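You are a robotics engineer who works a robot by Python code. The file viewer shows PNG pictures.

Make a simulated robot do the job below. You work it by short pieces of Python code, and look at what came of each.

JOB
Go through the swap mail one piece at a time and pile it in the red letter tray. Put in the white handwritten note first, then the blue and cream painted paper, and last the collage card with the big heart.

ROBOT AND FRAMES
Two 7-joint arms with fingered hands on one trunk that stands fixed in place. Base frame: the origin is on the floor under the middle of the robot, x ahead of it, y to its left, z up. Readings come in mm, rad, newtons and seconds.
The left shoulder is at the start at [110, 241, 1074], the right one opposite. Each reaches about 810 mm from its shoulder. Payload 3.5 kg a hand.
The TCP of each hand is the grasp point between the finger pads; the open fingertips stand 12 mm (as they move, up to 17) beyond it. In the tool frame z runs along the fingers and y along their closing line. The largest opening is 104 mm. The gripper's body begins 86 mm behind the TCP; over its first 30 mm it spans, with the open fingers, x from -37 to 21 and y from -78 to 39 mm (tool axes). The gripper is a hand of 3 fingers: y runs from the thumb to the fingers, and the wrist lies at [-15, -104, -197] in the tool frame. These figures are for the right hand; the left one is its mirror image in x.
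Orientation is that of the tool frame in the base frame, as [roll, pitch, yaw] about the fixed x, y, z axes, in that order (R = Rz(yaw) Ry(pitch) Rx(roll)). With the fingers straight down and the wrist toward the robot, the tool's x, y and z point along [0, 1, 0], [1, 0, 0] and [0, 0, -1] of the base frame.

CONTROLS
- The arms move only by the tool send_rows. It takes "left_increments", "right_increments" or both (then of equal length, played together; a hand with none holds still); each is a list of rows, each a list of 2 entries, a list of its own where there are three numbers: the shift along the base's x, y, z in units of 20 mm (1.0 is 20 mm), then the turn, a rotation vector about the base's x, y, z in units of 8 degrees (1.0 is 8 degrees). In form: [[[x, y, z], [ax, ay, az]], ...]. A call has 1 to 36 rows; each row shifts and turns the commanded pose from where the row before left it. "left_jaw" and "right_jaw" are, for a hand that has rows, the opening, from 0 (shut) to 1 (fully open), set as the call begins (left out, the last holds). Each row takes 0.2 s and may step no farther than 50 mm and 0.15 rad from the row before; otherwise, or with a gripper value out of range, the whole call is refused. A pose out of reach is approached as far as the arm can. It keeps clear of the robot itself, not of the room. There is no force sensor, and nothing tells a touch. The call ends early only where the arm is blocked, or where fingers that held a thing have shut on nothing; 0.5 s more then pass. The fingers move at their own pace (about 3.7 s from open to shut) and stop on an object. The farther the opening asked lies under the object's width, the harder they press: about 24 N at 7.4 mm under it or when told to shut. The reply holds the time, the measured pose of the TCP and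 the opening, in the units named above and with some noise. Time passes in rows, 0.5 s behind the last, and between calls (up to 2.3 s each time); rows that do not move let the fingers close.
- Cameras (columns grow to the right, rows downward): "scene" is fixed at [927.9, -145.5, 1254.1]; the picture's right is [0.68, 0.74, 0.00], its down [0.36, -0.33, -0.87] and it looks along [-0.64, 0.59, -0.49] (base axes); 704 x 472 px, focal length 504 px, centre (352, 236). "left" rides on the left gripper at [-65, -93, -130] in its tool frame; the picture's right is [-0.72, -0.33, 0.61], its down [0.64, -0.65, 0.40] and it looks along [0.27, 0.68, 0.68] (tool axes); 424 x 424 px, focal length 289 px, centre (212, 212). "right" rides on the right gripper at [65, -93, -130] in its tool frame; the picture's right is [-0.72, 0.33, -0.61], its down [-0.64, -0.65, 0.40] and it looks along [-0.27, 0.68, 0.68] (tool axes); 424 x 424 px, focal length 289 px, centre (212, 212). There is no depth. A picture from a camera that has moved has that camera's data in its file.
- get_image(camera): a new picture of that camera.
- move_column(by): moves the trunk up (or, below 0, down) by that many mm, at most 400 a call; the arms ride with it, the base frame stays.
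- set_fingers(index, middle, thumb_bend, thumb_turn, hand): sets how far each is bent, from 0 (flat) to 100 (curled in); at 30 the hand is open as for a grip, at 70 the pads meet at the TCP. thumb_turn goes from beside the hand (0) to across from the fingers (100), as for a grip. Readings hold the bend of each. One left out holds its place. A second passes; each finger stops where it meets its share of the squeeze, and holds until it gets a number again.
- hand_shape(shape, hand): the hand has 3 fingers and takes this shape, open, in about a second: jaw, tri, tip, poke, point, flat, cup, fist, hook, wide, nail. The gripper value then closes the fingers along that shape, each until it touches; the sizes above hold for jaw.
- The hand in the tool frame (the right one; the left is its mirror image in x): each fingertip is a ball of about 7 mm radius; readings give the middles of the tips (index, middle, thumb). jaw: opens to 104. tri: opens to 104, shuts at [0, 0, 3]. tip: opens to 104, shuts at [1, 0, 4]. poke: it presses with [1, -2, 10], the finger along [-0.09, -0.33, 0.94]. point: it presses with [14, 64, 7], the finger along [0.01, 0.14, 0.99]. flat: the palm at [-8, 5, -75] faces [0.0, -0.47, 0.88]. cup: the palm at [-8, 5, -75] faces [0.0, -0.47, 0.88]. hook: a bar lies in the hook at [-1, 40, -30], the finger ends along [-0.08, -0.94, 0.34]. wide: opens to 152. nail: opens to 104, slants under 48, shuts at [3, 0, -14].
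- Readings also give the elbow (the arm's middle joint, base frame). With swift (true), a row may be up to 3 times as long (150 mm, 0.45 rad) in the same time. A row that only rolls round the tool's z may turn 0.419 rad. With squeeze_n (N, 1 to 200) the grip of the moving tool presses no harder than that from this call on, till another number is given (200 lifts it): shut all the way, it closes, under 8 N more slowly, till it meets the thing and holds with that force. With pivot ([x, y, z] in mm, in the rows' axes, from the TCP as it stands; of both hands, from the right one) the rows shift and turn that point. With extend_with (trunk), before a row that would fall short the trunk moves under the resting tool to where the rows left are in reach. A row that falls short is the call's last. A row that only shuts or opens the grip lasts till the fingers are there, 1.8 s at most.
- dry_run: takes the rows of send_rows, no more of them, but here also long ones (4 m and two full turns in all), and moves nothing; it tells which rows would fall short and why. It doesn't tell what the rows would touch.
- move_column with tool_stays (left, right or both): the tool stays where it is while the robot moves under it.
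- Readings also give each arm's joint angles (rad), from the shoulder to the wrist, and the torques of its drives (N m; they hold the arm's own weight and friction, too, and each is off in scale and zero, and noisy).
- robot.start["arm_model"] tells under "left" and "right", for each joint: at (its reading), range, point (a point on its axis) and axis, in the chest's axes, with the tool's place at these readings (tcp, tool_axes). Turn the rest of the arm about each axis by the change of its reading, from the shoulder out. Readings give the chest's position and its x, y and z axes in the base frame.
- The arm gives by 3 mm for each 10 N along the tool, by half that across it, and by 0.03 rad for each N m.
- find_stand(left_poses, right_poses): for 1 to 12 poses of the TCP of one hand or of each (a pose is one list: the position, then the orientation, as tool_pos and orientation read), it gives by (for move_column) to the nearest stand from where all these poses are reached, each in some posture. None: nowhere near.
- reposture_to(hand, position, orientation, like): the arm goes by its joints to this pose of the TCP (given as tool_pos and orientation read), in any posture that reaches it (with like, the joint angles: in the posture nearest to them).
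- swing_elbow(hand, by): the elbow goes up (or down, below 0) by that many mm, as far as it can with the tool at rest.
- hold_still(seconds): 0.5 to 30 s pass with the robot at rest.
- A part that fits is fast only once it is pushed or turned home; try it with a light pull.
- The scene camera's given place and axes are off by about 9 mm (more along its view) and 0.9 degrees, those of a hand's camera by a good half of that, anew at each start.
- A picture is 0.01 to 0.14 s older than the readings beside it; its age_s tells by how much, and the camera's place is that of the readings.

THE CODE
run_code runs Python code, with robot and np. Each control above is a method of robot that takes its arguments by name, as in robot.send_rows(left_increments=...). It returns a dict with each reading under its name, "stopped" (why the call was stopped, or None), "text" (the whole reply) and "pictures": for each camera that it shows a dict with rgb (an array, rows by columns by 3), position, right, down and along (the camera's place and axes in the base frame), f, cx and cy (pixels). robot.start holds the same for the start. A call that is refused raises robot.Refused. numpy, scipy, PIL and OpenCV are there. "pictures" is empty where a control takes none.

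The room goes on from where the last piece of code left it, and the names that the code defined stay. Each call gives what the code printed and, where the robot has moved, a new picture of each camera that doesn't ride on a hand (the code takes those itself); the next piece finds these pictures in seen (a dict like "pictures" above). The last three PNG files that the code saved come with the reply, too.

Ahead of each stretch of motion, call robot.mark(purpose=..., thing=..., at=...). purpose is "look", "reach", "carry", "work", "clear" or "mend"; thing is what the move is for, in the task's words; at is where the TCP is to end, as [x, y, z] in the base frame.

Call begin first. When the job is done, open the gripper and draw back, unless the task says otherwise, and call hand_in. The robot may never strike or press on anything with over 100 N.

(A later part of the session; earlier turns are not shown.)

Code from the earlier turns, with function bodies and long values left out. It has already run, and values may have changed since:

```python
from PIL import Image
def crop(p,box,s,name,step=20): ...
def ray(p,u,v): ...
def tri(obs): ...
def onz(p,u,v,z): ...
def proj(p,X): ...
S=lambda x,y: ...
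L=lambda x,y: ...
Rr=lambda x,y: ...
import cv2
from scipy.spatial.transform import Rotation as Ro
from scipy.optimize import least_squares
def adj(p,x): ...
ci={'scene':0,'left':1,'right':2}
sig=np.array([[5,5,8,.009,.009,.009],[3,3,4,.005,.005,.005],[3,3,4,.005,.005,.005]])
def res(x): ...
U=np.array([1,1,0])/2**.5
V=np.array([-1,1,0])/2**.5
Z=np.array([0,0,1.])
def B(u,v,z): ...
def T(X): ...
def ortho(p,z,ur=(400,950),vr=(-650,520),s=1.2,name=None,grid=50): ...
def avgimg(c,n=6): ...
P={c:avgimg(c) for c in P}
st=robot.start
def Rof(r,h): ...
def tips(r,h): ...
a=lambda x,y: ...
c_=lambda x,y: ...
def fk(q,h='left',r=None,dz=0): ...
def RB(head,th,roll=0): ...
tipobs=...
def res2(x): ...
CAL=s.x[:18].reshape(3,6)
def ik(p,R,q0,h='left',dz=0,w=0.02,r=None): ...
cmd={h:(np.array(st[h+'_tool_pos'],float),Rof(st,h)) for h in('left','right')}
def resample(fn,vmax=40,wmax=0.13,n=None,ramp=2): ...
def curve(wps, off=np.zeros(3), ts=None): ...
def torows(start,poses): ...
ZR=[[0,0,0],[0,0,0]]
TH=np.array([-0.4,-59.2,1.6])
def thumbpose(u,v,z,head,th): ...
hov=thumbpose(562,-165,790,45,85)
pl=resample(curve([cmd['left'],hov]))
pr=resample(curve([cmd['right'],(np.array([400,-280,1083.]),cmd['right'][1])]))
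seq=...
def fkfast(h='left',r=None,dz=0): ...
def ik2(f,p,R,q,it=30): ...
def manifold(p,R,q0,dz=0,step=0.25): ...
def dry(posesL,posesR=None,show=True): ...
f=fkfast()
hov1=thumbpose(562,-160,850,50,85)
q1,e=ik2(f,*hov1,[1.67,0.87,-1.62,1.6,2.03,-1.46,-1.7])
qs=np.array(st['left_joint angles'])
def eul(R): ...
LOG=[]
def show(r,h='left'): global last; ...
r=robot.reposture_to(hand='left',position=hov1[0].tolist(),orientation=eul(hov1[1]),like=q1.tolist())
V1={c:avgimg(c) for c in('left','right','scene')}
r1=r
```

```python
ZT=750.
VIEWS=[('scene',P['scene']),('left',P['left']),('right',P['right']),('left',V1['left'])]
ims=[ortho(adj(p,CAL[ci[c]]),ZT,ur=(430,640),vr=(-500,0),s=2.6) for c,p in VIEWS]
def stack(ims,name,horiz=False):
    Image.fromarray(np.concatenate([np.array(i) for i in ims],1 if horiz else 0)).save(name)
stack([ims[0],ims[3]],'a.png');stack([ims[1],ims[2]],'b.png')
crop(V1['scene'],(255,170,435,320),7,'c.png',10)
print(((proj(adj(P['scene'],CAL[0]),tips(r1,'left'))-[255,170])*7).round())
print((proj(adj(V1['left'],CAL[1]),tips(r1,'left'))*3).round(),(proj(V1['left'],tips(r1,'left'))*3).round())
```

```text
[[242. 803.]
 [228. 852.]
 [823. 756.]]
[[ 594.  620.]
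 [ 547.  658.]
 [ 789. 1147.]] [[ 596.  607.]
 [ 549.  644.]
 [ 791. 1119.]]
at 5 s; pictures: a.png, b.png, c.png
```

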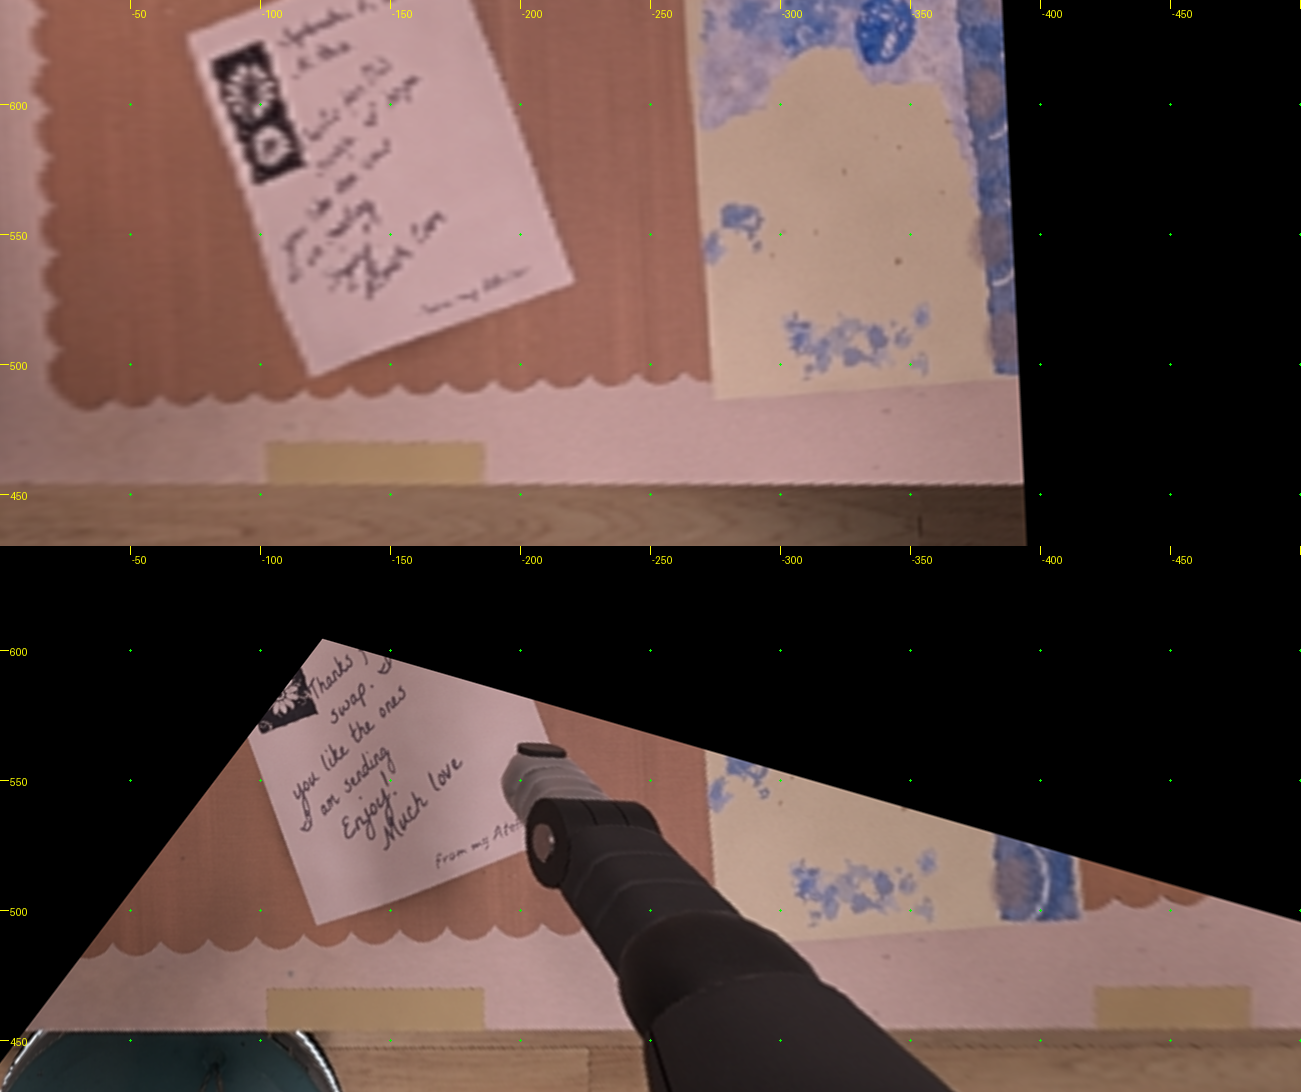

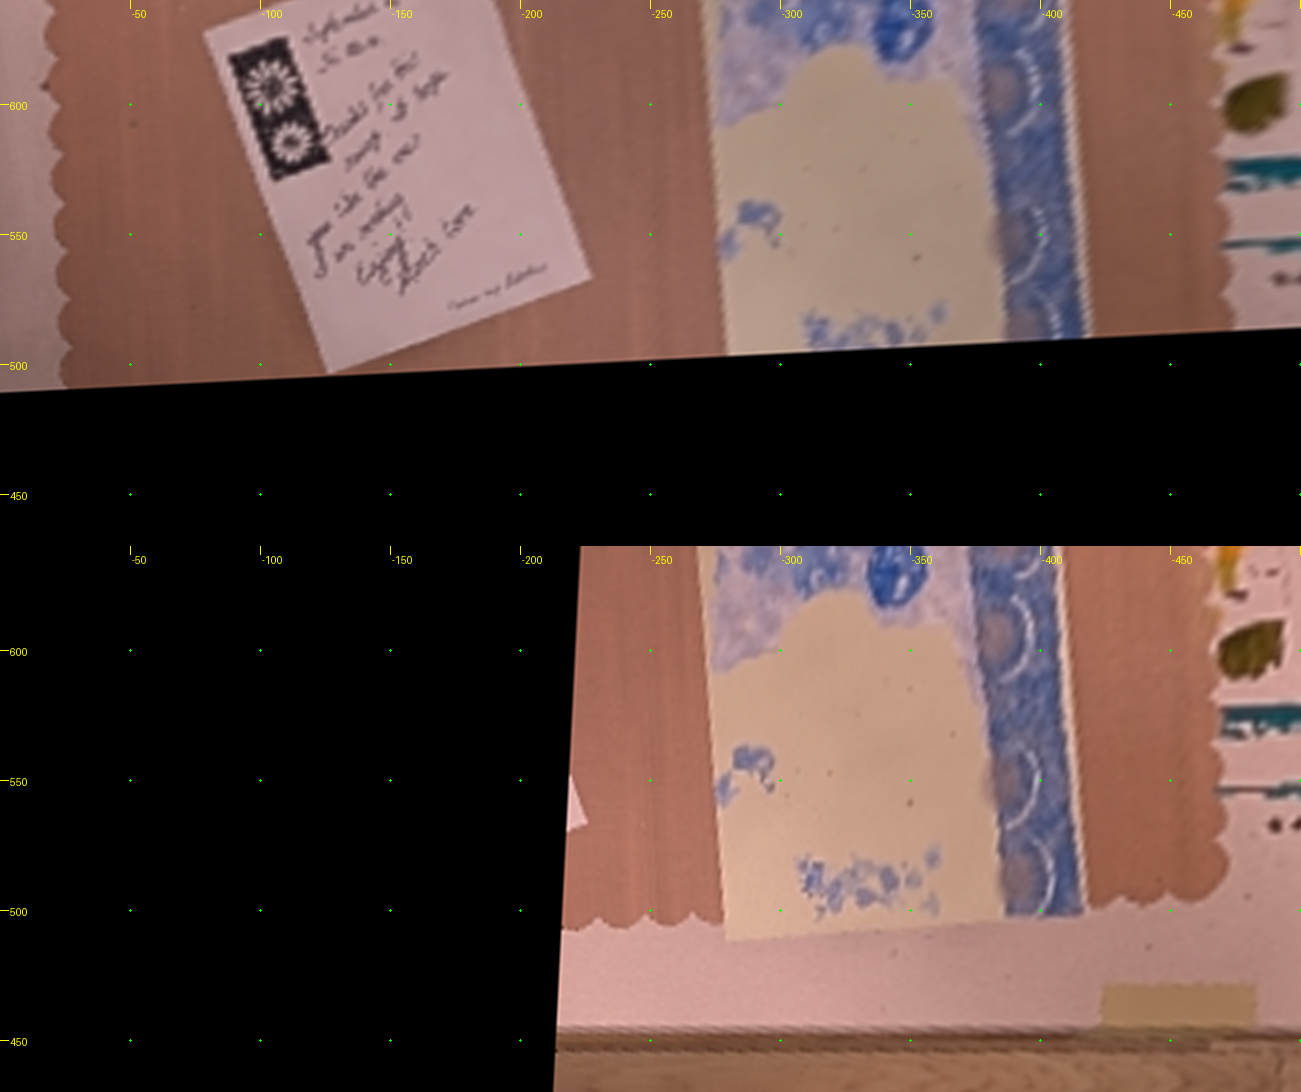

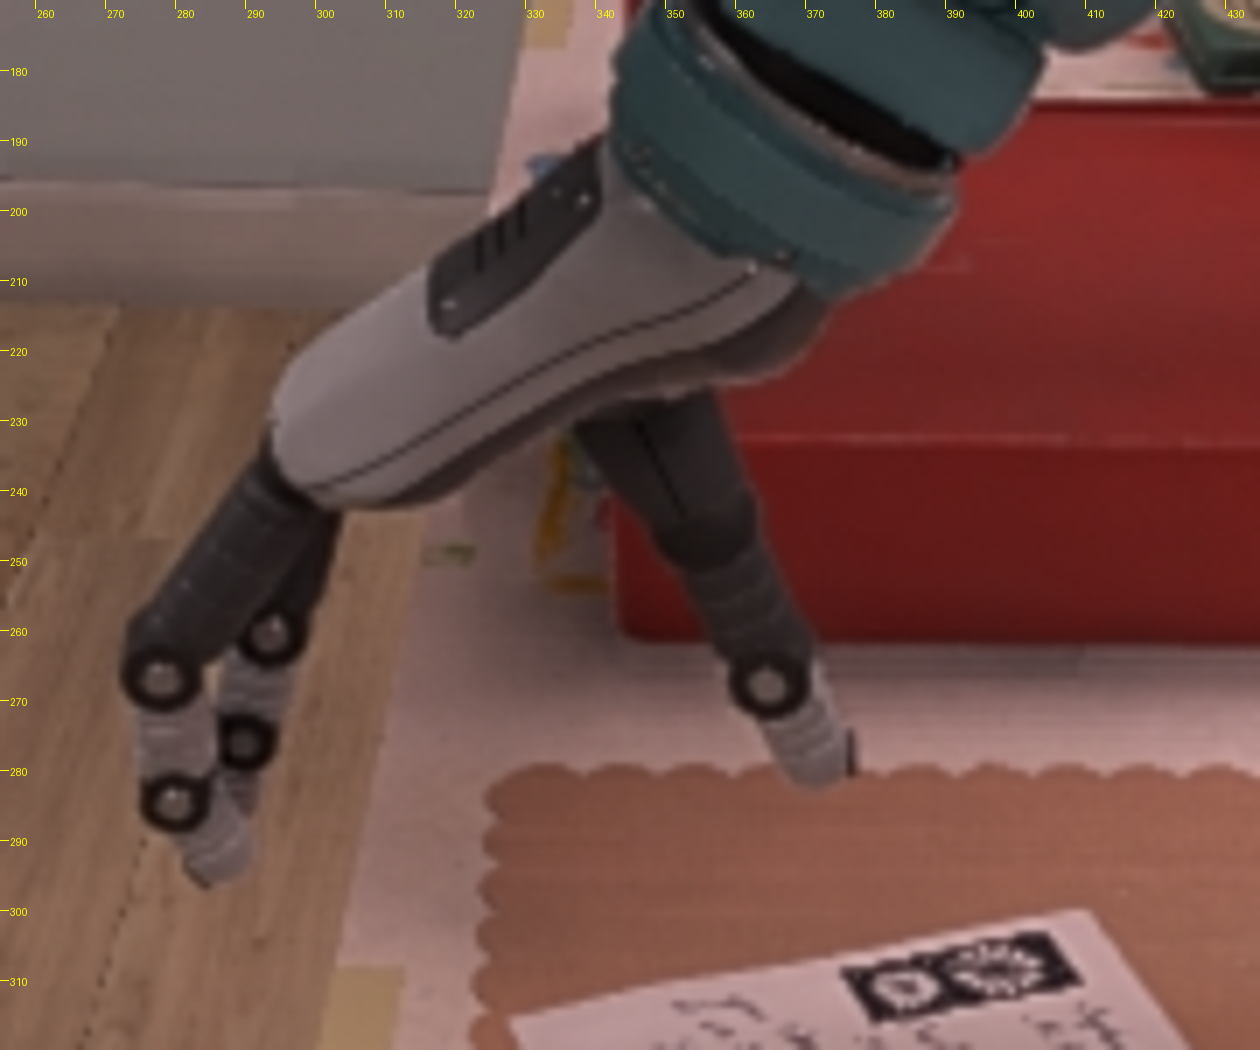

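```python
def patch(p,z,u,v,half,s=2):
    g=np.arange(-half*s,half*s+1)/s;VV,UU=np.meshgrid(v+g,u+g);X=UU[...,None]*U+VV[...,None]*V+Z*z
    uv=proj(p,X).astype(np.float32)-0.5;H,W=p['rgb'].shape[:2]
    if uv.min()<0 or uv[...,0].max()>W-1 or uv[...,1].max()>H-1 or ((X-p['position'])@p['along']).min()<0:return None
    im=cv2.remap(p['rgb'].astype(np.float32),uv[...,0],uv[...,1],cv2.INTER_CUBIC);return cv2.GaussianBlur(im,(0,0),1.6)
def match(pa,pb,z,u,v,half=11,sr=7,s=2):
    a=patch(pa,z,u,v,half);b=patch(pb,z,u,v,half+sr)
    if a is None or b is None:return None
    m=cv2.matchTemplate(b,a,cv2.TM_CCOEFF_NORMED);i,j=np.unravel_index(m.argmax(),m.shape)
    if m.max()<0.9 or min(i,j)==0 or max(i,j)==m.shape[0]-1:return None
    sub=lambda x:0.5*(x[0]-x[2])/(x[0]-2*x[1]+x[2])
    return u+(i+sub(m[i-1:i+2,j]))/s-sr,v+(j+sub(m[i,j-1:j+2]))/s-sr
feat=[(470,-104),(470,-188),(470,-423),(470,-482),(510,-312),(510,-340),(518,-358),(555,-288),(498,-385),(498,-414),(488,-62),(490,-155),(492,-200),(572,-100),(578,-118),(612,-100),(626,-76),(663,-177),(682,-28),(833,-27),(834,-253),(684,-254),(711,-401),(838,-317),(628,-343),(800,-1),(704,-89),(790,-90),(765,-190),(600,-480),(570,-475),(600,-395),(700,-170),(835,-200),(863,-250),(592,-275)]
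z0=753.;QV=[adj(p,CAL[ci[c]]) for c,p in VIEWS];OBS=[]
for u,v in feat:
    best=[]
    for ref in(1,2,0):
        o=[]
        for k in range(len(VIEWS)):
            m=match(QV[ref],QV[k],z0,u,v)
            if m:o.append((k,proj(QV[k],B(*m,z0))))
        if len(o)>len(best):best=o
    if len(best)>1:OBS.append(((u,v),best))
print([(a,[k for k,_ in b]) for a,b in OBS])
TIPO=[(0,X,np.array([80+u/4,v/4]),1.2) for X,(u,v) in tipobs]+[(0,tips(r1,'left')[1],np.array([255+221/7,170+853/7]),.8),(0,tips(r1,'left')[2],np.array([255+819/7,170+757/7]),.8)]+[(3,tips(r1,'left')[i],np.array(q)/3,1.5) for i,q in enumerate([(595,605),(546,652),(800,1143)])]
def res3(x):
    C=x[:18].reshape(3,6);z=x[18];UV=x[19:].reshape(-1,2);Qv=[adj(p,C[ci[c]]) for c,p in VIEWS]
    r=[(C/sig).ravel()]
    for (_,o),uv in zip(OBS,UV):
        for k,q in o:r.append((proj(Qv[k],B(*uv,z))-q)/0.4)
    for k,X,q,sg in TIPO:r.append((proj(Qv[k],X)-q)/sg)
    return np.concatenate(r)
s3=least_squares(res3,np.r_[CAL.ravel(),z0,np.array([a for a,_ in OBS],float).ravel()],x_scale='jac',loss='soft_l1')
print(s3.x[:18].reshape(3,6),s3.x[18],s3.cost,len(s3.fun),np.sqrt(np.diag(np.linalg.inv(s3.jac.T@s3.jac)))[18:21]);print(s3.fun[-22:])
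```

```text
[((470, -104), [0, 3]), ((470, -188), [0, 3]), ((470, -423), [2, 3]), ((470, -482), [2, 3]), ((510, -312), [0, 2, 3]), ((510, -340), [0, 2, 3]), ((518, -358), [0, 2]), ((555, -288), [0, 1, 2]), ((498, -385), [2, 3]), ((490, -155), [0, 3]), ((492, -200), [0, 3]), ((572, -100), [0, 1]), ((578, -118), [0, 1]), ((612, -100), [0, 1]), ((626, -76), [0, 1]), ((663, -177), [0, 1]), ((682, -28), [0, 1]), ((833, -27), [0, 1]), ((834, -253), [0, 1, 2]), ((684, -254), [0, 1, 2]), ((711, -401), [1, 2]), ((838, -317), [0, 1, 2]), ((628, -343), [0, 1, 2]), ((800, -1), [0, 1]), ((704, -89), [0, 1]), ((790, -90), [0, 1]), ((765, -190), [0, 1]), ((600, -480), [1, 2]), ((570, -475), [1, 2]), ((600, -395), [1, 2]), ((700, -170), [0, 1]), ((835, -200), [0, 1]), ((863, -250), [0, 1]), ((592, -275), [0, 1, 2])]
[[ -0.765  -0.193  21.079   0.001   0.012  -0.004]
 [ -0.71   -0.584   2.466   0.004   0.      0.002]
 [  1.542   7.944 -10.32   -0.     -0.      0.001]] 752.8252168005871 26.967006564914776 192 [0.88  0.539 0.522]
[-1.418  0.06  -0.459 -0.932 -0.751 -0.306 -0.925  0.64  -1.373 -0.375 -0.916 -0.674  0.194  0.159 -0.011 -0.063  0.842  1.644  1.102 -0.318  0.062 -1.443]
at 5 s; pictures: none, as the robot has not moved
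```

```python
CAL=s3.x[:18].reshape(3,6);ZT=753.
def go(posesL,posesR=None,pad=0,**kw):
    rl=torows(cmd['left'],posesL)+[ZR]*pad;a=dict(kw)
    if posesR is not None:
        rr=torows(cmd['right'],posesR);n=max(len(rl),len(rr));rl+=[ZR]*(n-len(rl));a['right_increments']=rr+[ZR]*(n-len(rr))
    r=robot.send_rows(left_increments=rl,**a)
    if posesL:cmd['left']=posesL[-1]
    if posesR is not None:cmd['right']=posesR[-1]
    show(r)
    extra=[l for l in r['text'].split('\n') if not l.startswith(('left_','right_','t:','chest','trunk'))]
    if extra:print(extra)
    return r
def look(box=(255,230,480,400),s=5,n=4):
    global W
    W={c:adj(avgimg(c,n),CAL[ci[c]]) for c in('left','scene')}
    crop(W['left'],(0,0,424,424),2,'a.png');crop(W['scene'],box,s,'b.png')
tgt=thumbpose(556,-160,759,50,80)
pl=resample(curve([cmd['left'],tgt]),n=8,ramp=4);pr=resample(curve([cmd['right'],(np.array([400,-280,1083.]),cmd['right'][1])]),vmax=46)
dry(pl+[tgt]*2+[thumbpose(462,-160,759,50,55),(B(434,-167,754),RB(55,15))]+seq[4:],pr)
robot.mark(purpose='reach',thing='white handwritten note',at=tgt[0].round().tolist())
r=go(pl,pr);look()
```

```text
22 every row is in reach
stopped None t 7.2
 tcp T [ 497.5 -165.   751.6] err [-0.2  0.5  1.3] rot err [-0.1   0.23  0.01] open 103.9 bend [30.0, 30.0, 30.0, 97.0]
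 tips tool [[-6.1, 57.4, 3.5], [9.9, 59.3, 3.8], [-0.4, -59.2, 1.4]] T [[441.2, -163.8, 738.4], [440.8, -179.9, 737.8], [555.8, -159.5, 760.3]]
 q [1.648, 0.88, -1.689, 1.672, 1.92, -1.306, -1.578] tau [13.47, 0.96, 4.6, 1.18, 0.48, -0.06, 0.07] elbow [319.9, 454.7, 1031.1] chest [90.2, 0.8, 1079.7]
["left joints allow a turn about the tool's z of: [2.269, -2.967]", "right joints allow a turn about the tool's z of: [3.84, -0.698]"]
at 7 s; pictures: scene, a.png, b.png
```

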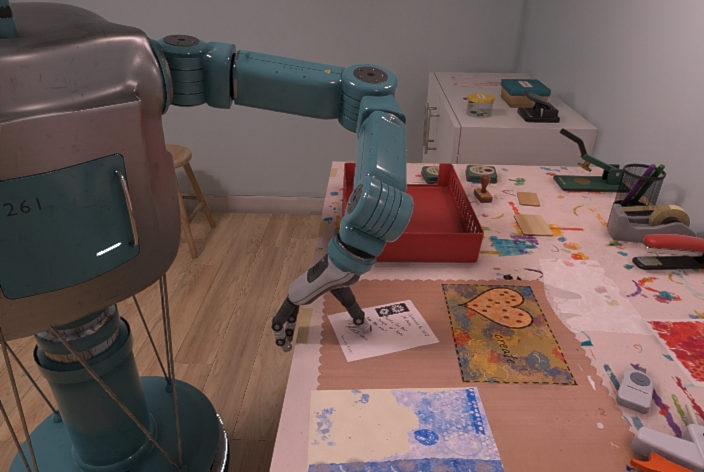

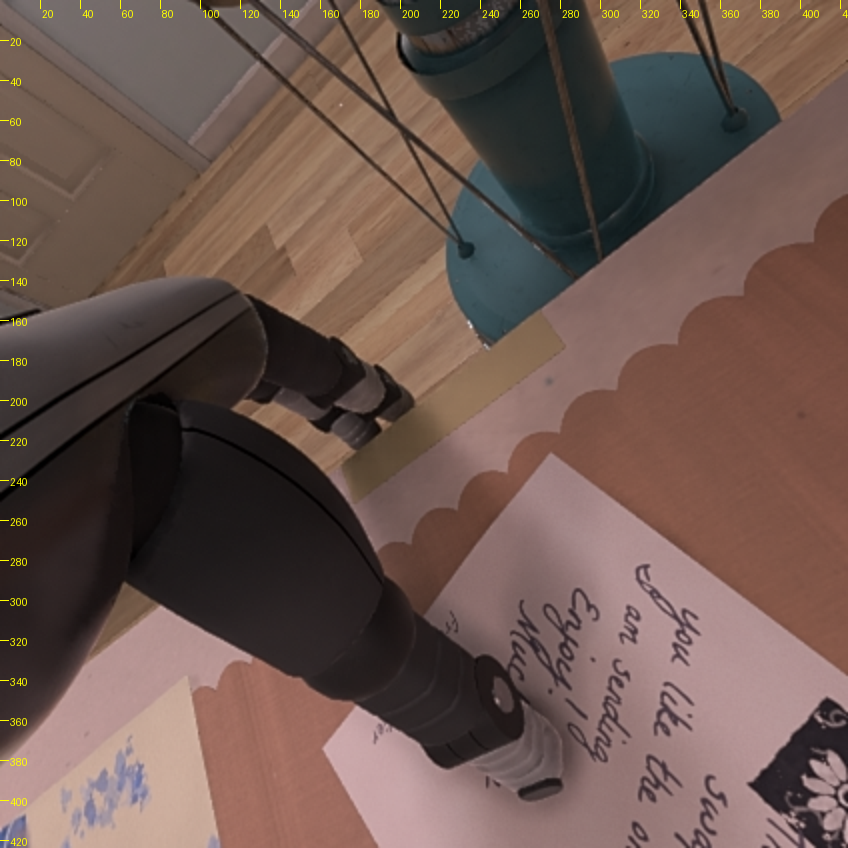

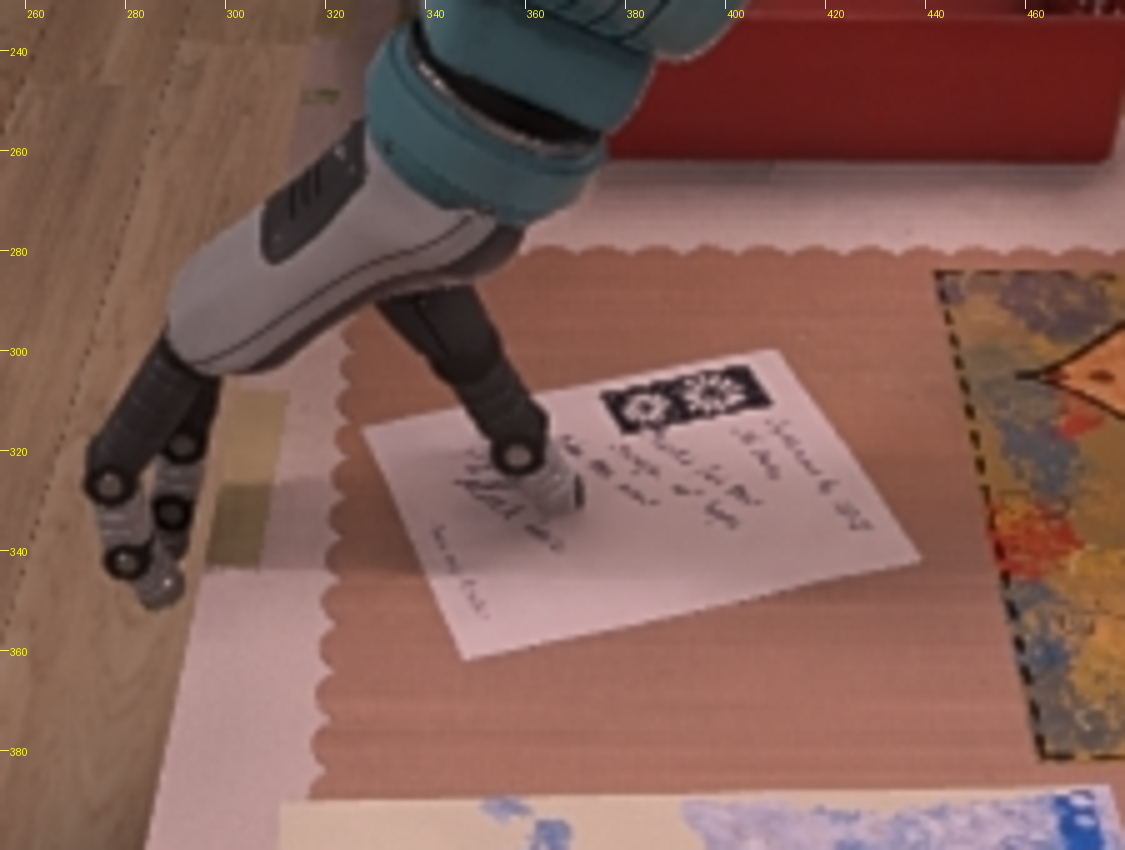

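```python
r2=r;V2=avgimg('left');VIEWS=VIEWS[:4]+[('left',V2)]
feat+=[(488,-80),(488,-100),(490,-135),(477,-112),(495,-123),(532,-225),(487,-278),(535,-120),(545,-140),(590,-110),(580,-135)]
def rebundle():
    global OBS,s3
    QV=[adj(p,CAL[ci[c]]) for c,p in VIEWS];OBS=[]
    for u,v in feat:
        best=[]
        for ref in(3,1,2,0):
            o=[]
            for k in range(len(VIEWS)):
                m=match(QV[ref],QV[k],z0,u,v,sr=4)
                if m:o.append((k,proj(QV[k],B(*m,z0))))
            if len(o)>len(best):best=o
        if len(best)>1:OBS.append(((u,v),best))
    s3=least_squares(res3,np.r_[CAL.ravel(),z0,np.array([a for a,_ in OBS],float).ravel()],x_scale='jac',loss='soft_l1')
    print(s3.x[:18].reshape(3,6),s3.x[18],s3.cost,len(s3.fun),np.sqrt(np.diag(np.linalg.inv(s3.jac.T@s3.jac)))[18:21])
rebundle()
C=s3.x[:18].reshape(3,6);QV=[adj(p,C[ci[c]]) for c,p in VIEWS]
for a_,o in OBS:
    if any(k==4 for k,_ in o):
        x,e=tri([(QV[k],*q) for k,q in o]);print(a_,[k for k,_ in o],T(x).round(1),e)
```

```text
[[  3.713   2.432  16.813   0.004   0.005  -0.005]
 [ -4.709  -2.474   0.11   -0.001   0.007  -0.003]
 [  3.555   6.786 -11.061  -0.      0.001  -0.003]] 752.5001698716541 56.836500471826504 260 [0.91  0.427 0.404]
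(470, -104) [0, 3, 4] [ 468.2 -104.3  751.8] [0.3, 0.3, 0.1]
(510, -312) [0, 2, 3, 4] [ 510.  -314.5  752.9] [0.1, 0.2, 0.5, 0.4]
(490, -155) [0, 3, 4] [ 489.2 -156.7  752.5] [0.1, 0.6, 0.6]
(488, -80) [0, 3, 4] [486.3 -79.7 751.5] [0.4, 0.3, 0.1]
(488, -100) [0, 3, 4] [ 486.5 -100.   752. ] [0.2, 0.2, 0.2]
(490, -135) [0, 3, 4] [ 489.2 -135.5  752.9] [0.5, 0.5, 0.5]
(477, -112) [0, 3, 4] [ 475.2 -112.5  751.9] [0.2, 0.2, 0.0]
(495, -123) [0, 3, 4] [ 494.1 -123.4  753.1] [0.1, 0.2, 0.1]
(532, -225) [0, 1, 4] [ 531.6 -227.5  752.9] [0.1, 0.3, 0.4]
(487, -278) [0, 2, 4] [ 487.1 -280.2  752.2] [0.1, 0.2, 0.1]
(535, -120) [1, 3, 4] [ 535.  -120.   754.1] [0.2, 0.3, 0.1]
(545, -140) [3, 4] [ 544.3 -141.5  747.8] [0.2, 0.2]
at 7 s; pictures: none, as the robot has not moved
```

```python
CAL=s3.x[:18].reshape(3,6);ZT=752.4
p0=thumbpose(556,-160,758,50,80);p1=thumbpose(461,-160,758,53,55)
robot.mark(purpose='work',thing='white handwritten note (slide it over the table edge)',at=p1[0].round().tolist())
pl=[p0]+resample(curve([p0,p1],off=TH),n=9,ramp=2)
r=go(pl);look(box=(215,230,440,400))
ortho(W['scene'],ZT,ur=(380,700),vr=(-350,0),s=3,name='c.png');
```

```text
stopped None t 9.5
 tcp T [ 412.5 -168.   726.2] err [ 0.4 -0.7  0.8] rot err [-0.01 -0.28  0.27] open 97.6 bend [30.0, 30.0, 35.0, 97.0]
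 tips tool [[-6.1, 57.4, 3.5], [9.9, 59.3, 3.8], [0.2, -59.4, 0.4]] T [[367.2, -168.6, 690.3], [368.2, -184.6, 689.0], [460.8, -161.1, 760.1]]
 q [1.709, 0.66, -1.906, 2.11, 1.293, -1.248, -0.709] tau [11.76, -0.09, 4.59, 2.05, 0.15, -0.06, 0.08] elbow [360.3, 403.3, 1037.5] chest [90.6, -0.2, 1080.0]
["left joints allow a turn about the tool's z of: [3.142, -3.491]"]
at 12 s; pictures: scene, a.png, b.png, c.png
```

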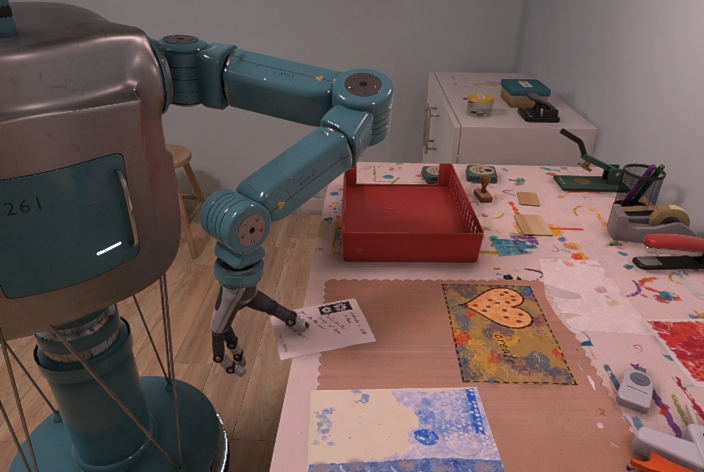

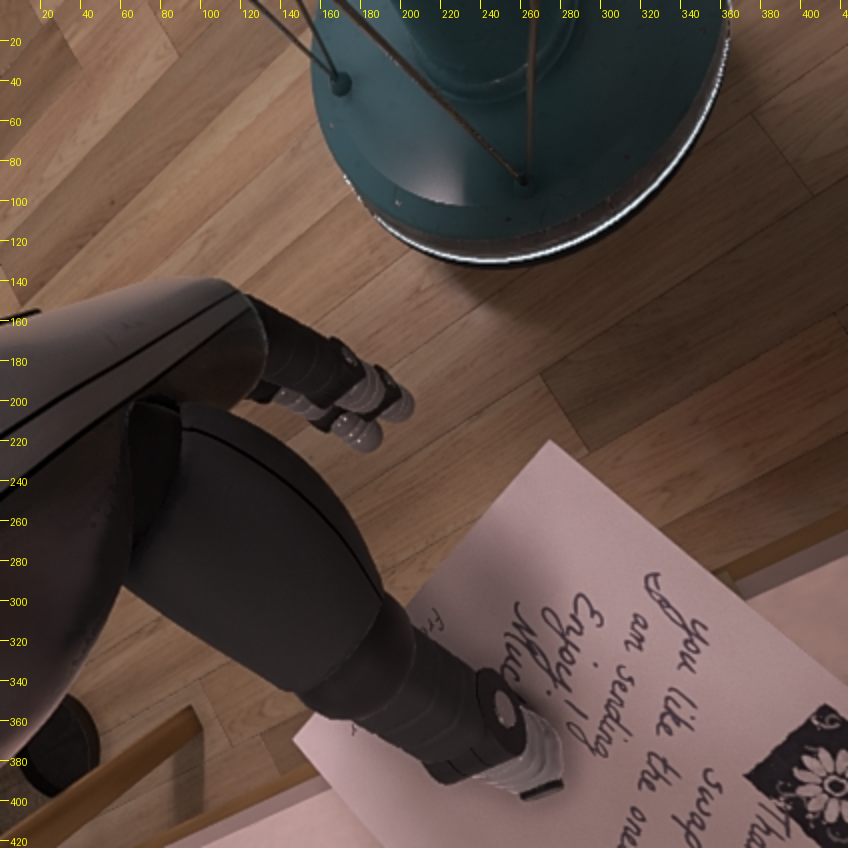

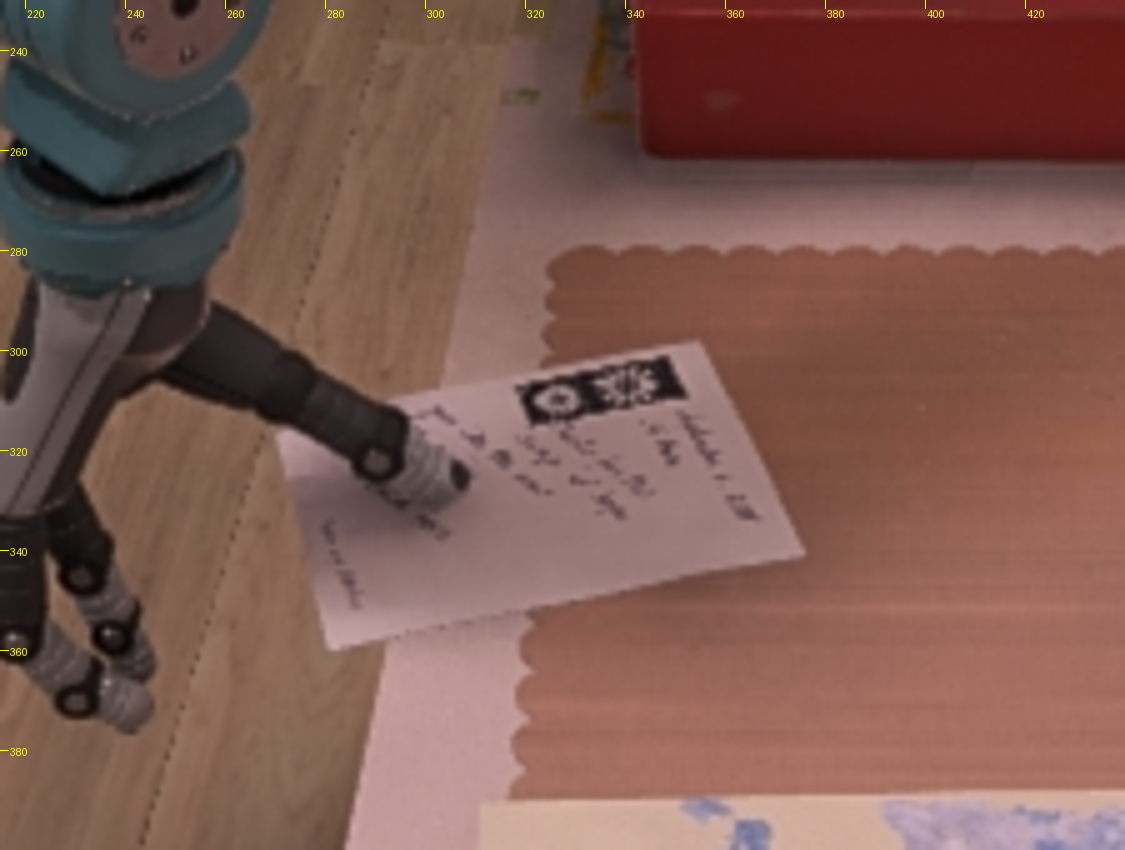

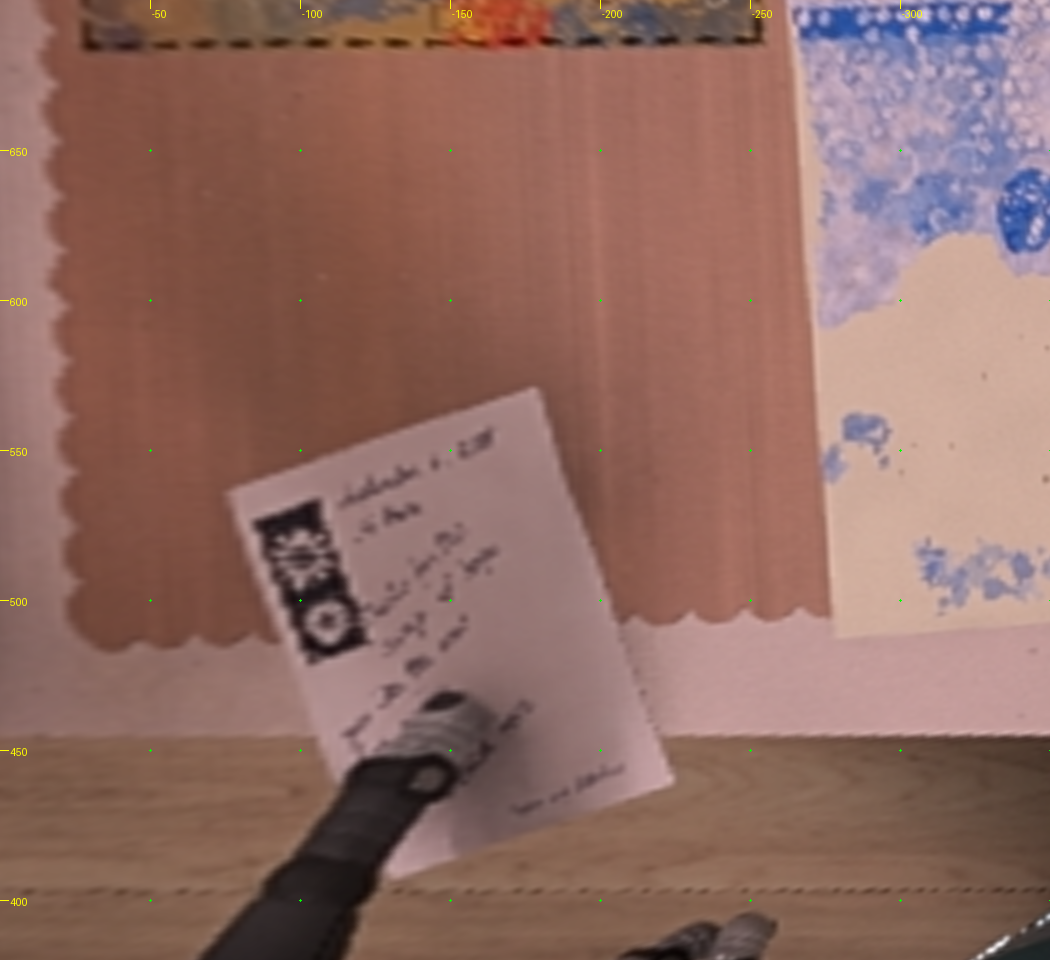

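```python
def up(pose,dz,du=0,dv=0):return pose[0]+B(du,dv,dz),pose[1]
pin=(B(435,-167,753),RB(56,15))
robot.mark(purpose='reach',thing='white handwritten note',at=pin[0].round().tolist())
p0=up(cmd['left'],6)
pl=[p0]+resample(curve([p0,pin]),wmax=0.11)
dry(pl)
r=go(pl,left_jaw=0.3,squeeze_n=8);look(box=(180,230,405,400))
```

```text
10 every row is in reach
stopped None t 15.4
 tcp T [ 434.4 -167.9  751.7] err [-0.6 -0.9 -1.3] rot err [-0.02 -0.19  0.08] open 31.7 bend [58.0, 58.0, 58.0, 100.0]
 tips tool [[-6.2, 23.2, 3.5], [10.9, 23.1, 3.5], [0.8, -22.6, 3.6]] T [[430.7, -162.3, 728.4], [434.0, -179.1, 728.5], [443.7, -166.8, 772.6]]
 q [1.723, 0.241, -2.098, 2.051, 1.042, -1.787, -0.23] tau [12.78, -0.76, 4.3, 1.62, 0.03, -0.49, 0.01] elbow [402.5, 289.7, 1029.3] chest [90.5, 0.0, 1080.0]
["left joints allow a turn about the tool's z of: [1.571, -1.222]"]
at 15 s; pictures: scene, a.png, b.png
```

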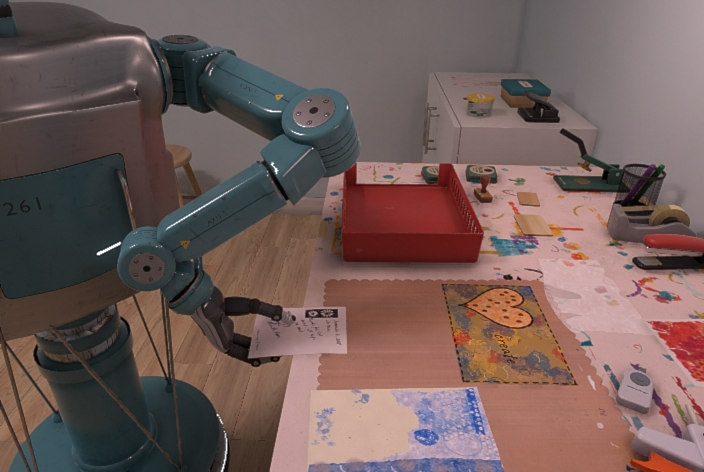

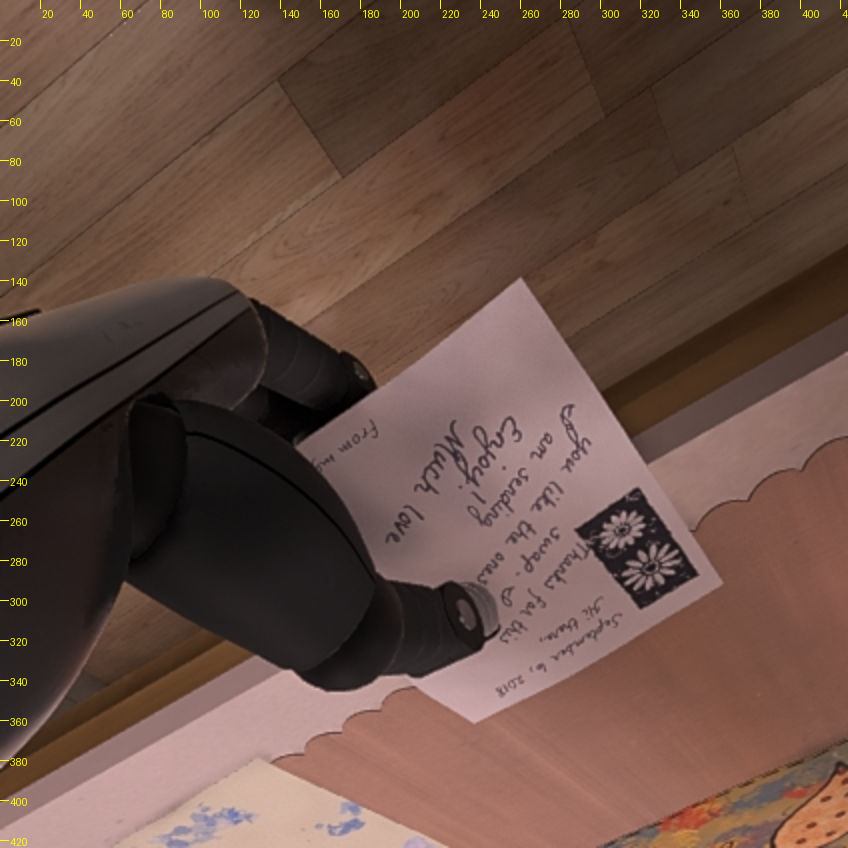

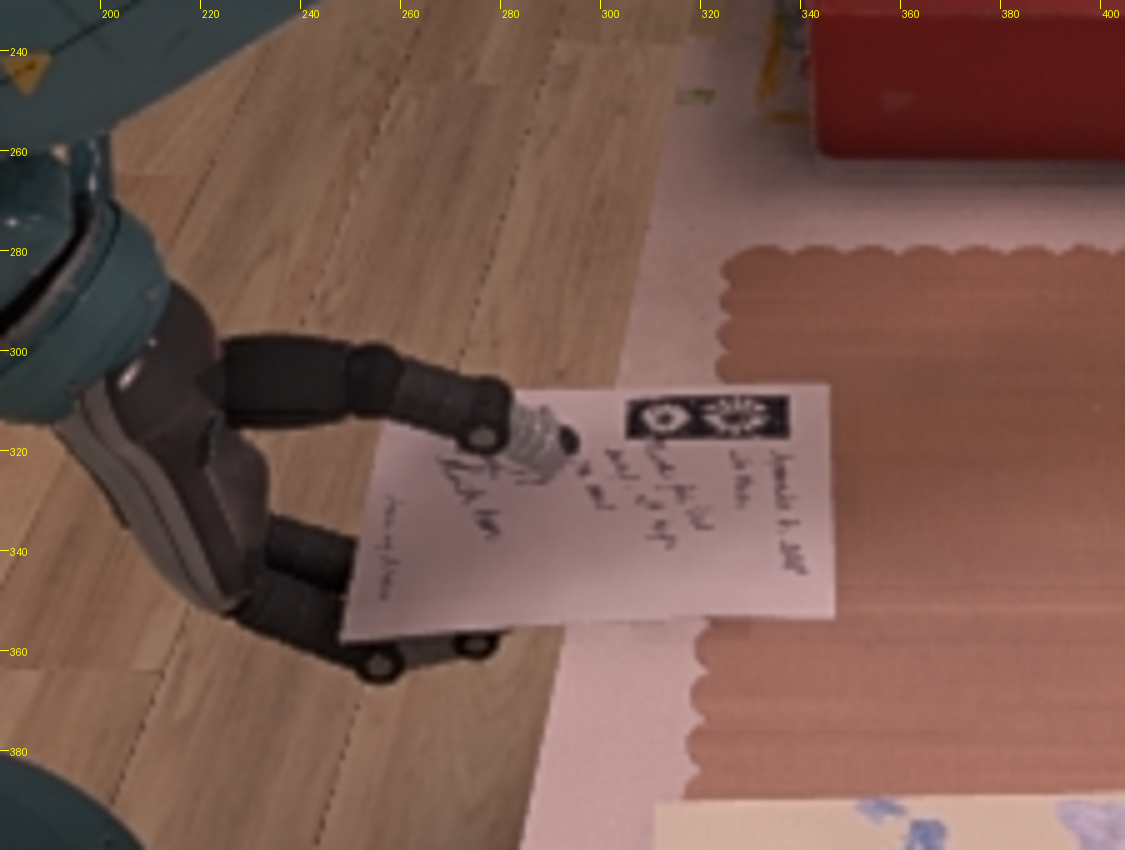

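```python
Wprev=W
r=go([],pad=3,left_jaw=0);look(box=(180,230,405,400))
ortho(Wprev['scene'],ZT,ur=(340,660),vr=(-350,0),s=3,name='c.png');
```

```text
stopped None t 17.3
 tcp T [ 434.2 -168.1  751.8] err [-0.8 -1.1 -1.2] rot err [-0.12 -0.13 -0.03] open 0.1 bend [70.0, 71.0, 70.0, 100.0]
 tips tool [[-6.9, 2.1, 4.6], [12.2, 0.9, 4.9], [-0.2, -9.7, 3.9]] T [[436.7, -160.6, 748.6], [440.9, -179.3, 749.7], [440.3, -166.7, 760.2]]
 q [1.723, 0.243, -2.096, 2.051, 1.044, -1.785, -0.23] tau [12.92, -0.35, 3.69, 1.82, -0.06, -0.51, 0.01] elbow [407.5, 287.7, 1030.3] chest [90.6, -0.1, 1080.0]
["left joints allow a turn about the tool's z of: [1.571, -1.222]"]
at 18 s; pictures: scene, a.png, b.png, c.png
```

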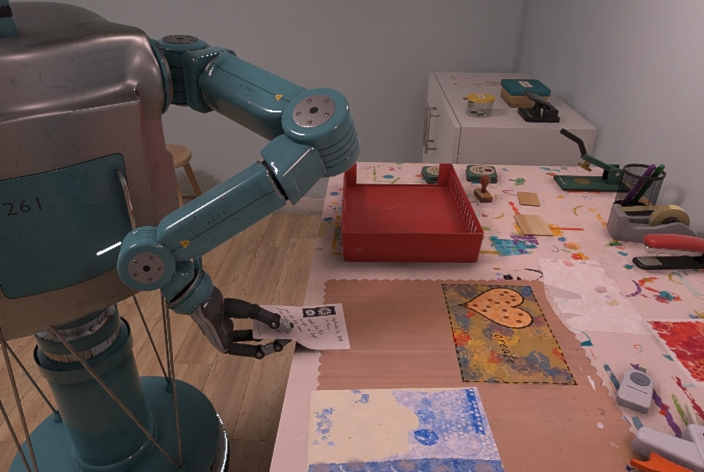

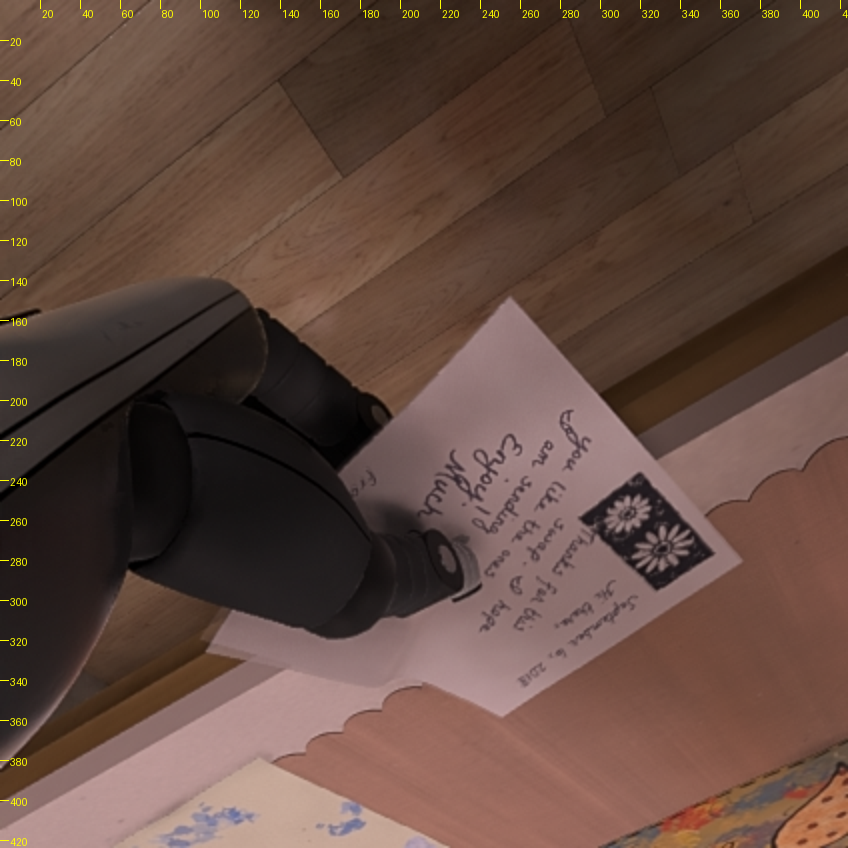

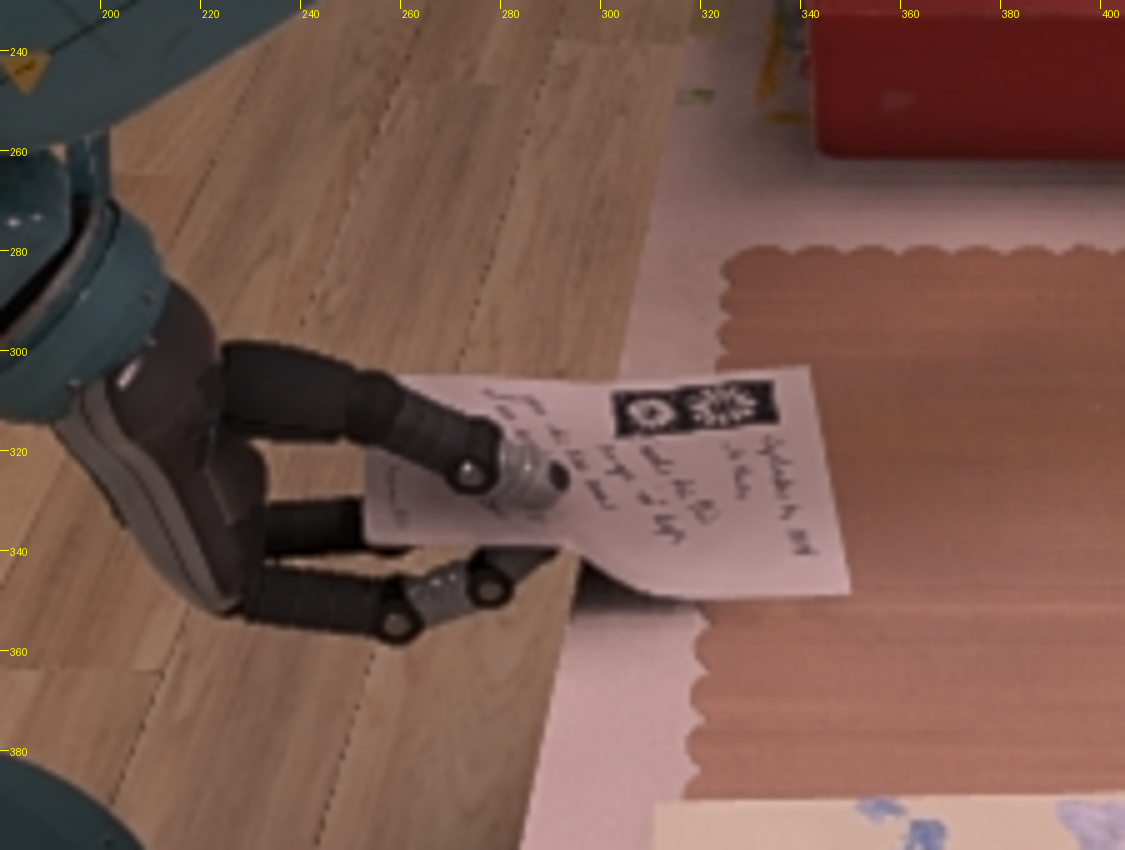

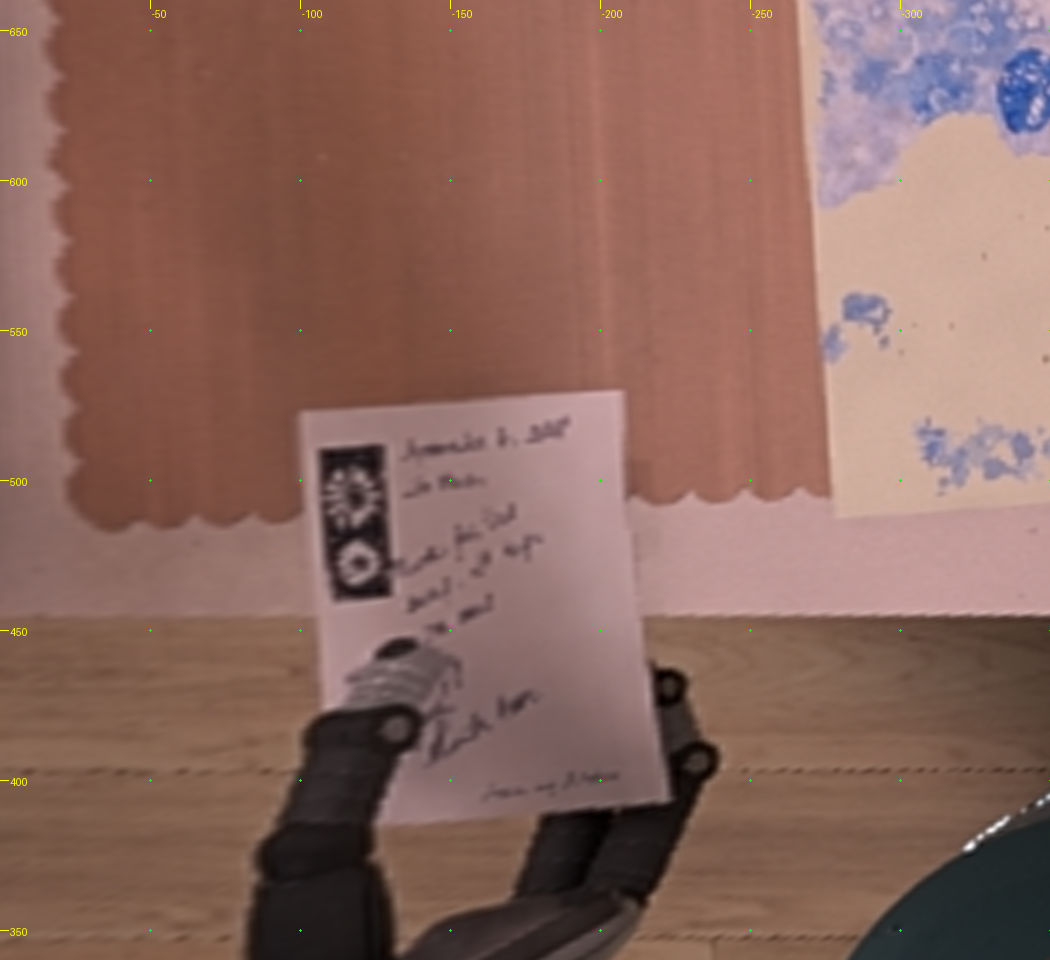

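```python
def intool(p,u,v,x,r=None):
    r=r or last;o,d=ray(p,u,v);R=Rof(r,'left');o=R.T@(o-r['left_tool_pos']);d=R.T@d;return o+d*(x-o[0])/d[0]
for n,(x,y),xt in[('pip',(397,623),24),('dip',(490,592),21),('mcp corner',(228,613),22),('back',(130,528),22),('back2',(60,425),20),('thumb ip',(470,473),8)]:print(n,intool(W['scene'],180+x/5,230+y/5,xt).round())
for n,(x,y),xt in[('pip',(160,680),24),('dip',(175,803),21),('mcp',(272,410),15),('thumb ip',(768,686),8)]:print('open',n,intool(adj(V1['scene'],CAL[0]),255+x/7,170+y/7,xt,r1).round())
Q={c:adj(P[c],CAL[i]) for c,i in ci.items()}
a=lambda x,y:(320+x/7,145+y/7)
x,e=tri([(Q['scene'],*a(1141,618)),(Q['left'],*c_(251,92))]);print(T(x),e)
x,e=tri([(Q['scene'],*a(156,610)),(Q['left'],*c_(1104,203))]);print(T(x),e)
for q in[(165,815),(1100,822),(188,287),(893,294)]:print(T(onz(Q['scene'],*a(*q),ZT+1)))
for q in[(173,126),(920,131),(156,610),(1141,618)]:print(T(onz(Q['scene'],*a(*q),ZT+63)))
```

```text
pip [ 24.  24. -32.]
dip [21. 11. -7.]
mcp corner [ 22.  28. -79.]
back [  22.    1. -110.]
back2 [  20.  -30. -133.]
thumb ip [  8. -21. -19.]
open pip [ 24.  64. -46.]
open dip [ 21.  66. -16.]
open mcp [ 15.  36. -95.]
open thumb ip [  8. -50. -21.]
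[758.161  42.973 814.972] [0.1, 0.1]
[510.488  32.801 815.739] [0.9, 0.9]
[511.617  34.752 753.4  ]
[755.772  43.95  753.4  ]
[500.275 378.372 753.4  ]
[744.152 386.048 753.4  ]
[495.536 370.564 815.4  ]
[746.391 380.527 815.4  ]
[509.55  33.04 815.4 ]
[757.852  42.057 815.4  ]
at 18 s; pictures: none, as the robot has not moved
```

```python
robot.mark(purpose='carry',thing='white handwritten note',at=B(642,210,777).round().tolist())
wp=[cmd['left'],(B(475,-140,850),RB(68,15)),(B(600,70,888),RB(118,18)),(B(642,215,850),RB(143,28))]
pl=resample(curve(wp),vmax=34,wmax=0.11,ramp=3)
for p,R in pl:print(T(p).round(),end=' ')
t=dry(pl+[(B(642,210,777),RB(143,40)),(B(642,150,790),RB(143,70)),(B(642,150,880),RB(130,75)),thumbpose(540,-350,790,45,70),thumbpose(467,-350,758,45,55),(B(437,-350,753),RB(45,15))])
if 'every row' in t:
    r=go(pl);look(box=(310,110,510,280))
```

```text
[ 437. -167.  761.] [ 442. -166.  777.] [ 449. -162.  801.] [ 461. -153.  831.] [ 478. -136.  852.] [ 495. -115.  862.] [512. -91. 869.] [527. -65. 875.] [543. -39. 879.] [558. -12. 883.] [573.  16. 886.] [588.  45. 887.] [602.  75. 888.] [615. 106. 885.] [625. 138. 878.] [633. 169. 868.] [638. 192. 860.] [641. 207. 853.] [642. 215. 850.] 25 every row is in reach
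stopped None t 21.9
 tcp T [642.3 216.2 849.5] err [ 0.3  1.2 -0.5] rot err [-0.1   0.25  0.11] open 0.1 bend [70.0, 71.0, 70.0, 100.0]
 tips tool [[-6.9, 2.1, 4.6], [11.5, 0.4, 4.6], [0.0, -8.5, 2.8]] T [[635.0, 218.2, 845.5], [653.1, 221.6, 847.0], [641.4, 222.5, 855.7]]
 q [2.246, 1.587, -2.115, 1.686, 1.323, -1.826, -0.56] tau [6.64, -4.52, 4.78, 1.15, -0.17, -0.34, 0.09] elbow [132.5, 541.4, 1067.9] chest [90.7, -0.1, 1079.7]
["left joints allow a turn about the tool's z of: [1.222, -1.396]"]
at 22 s; pictures: scene, a.png, b.png
```

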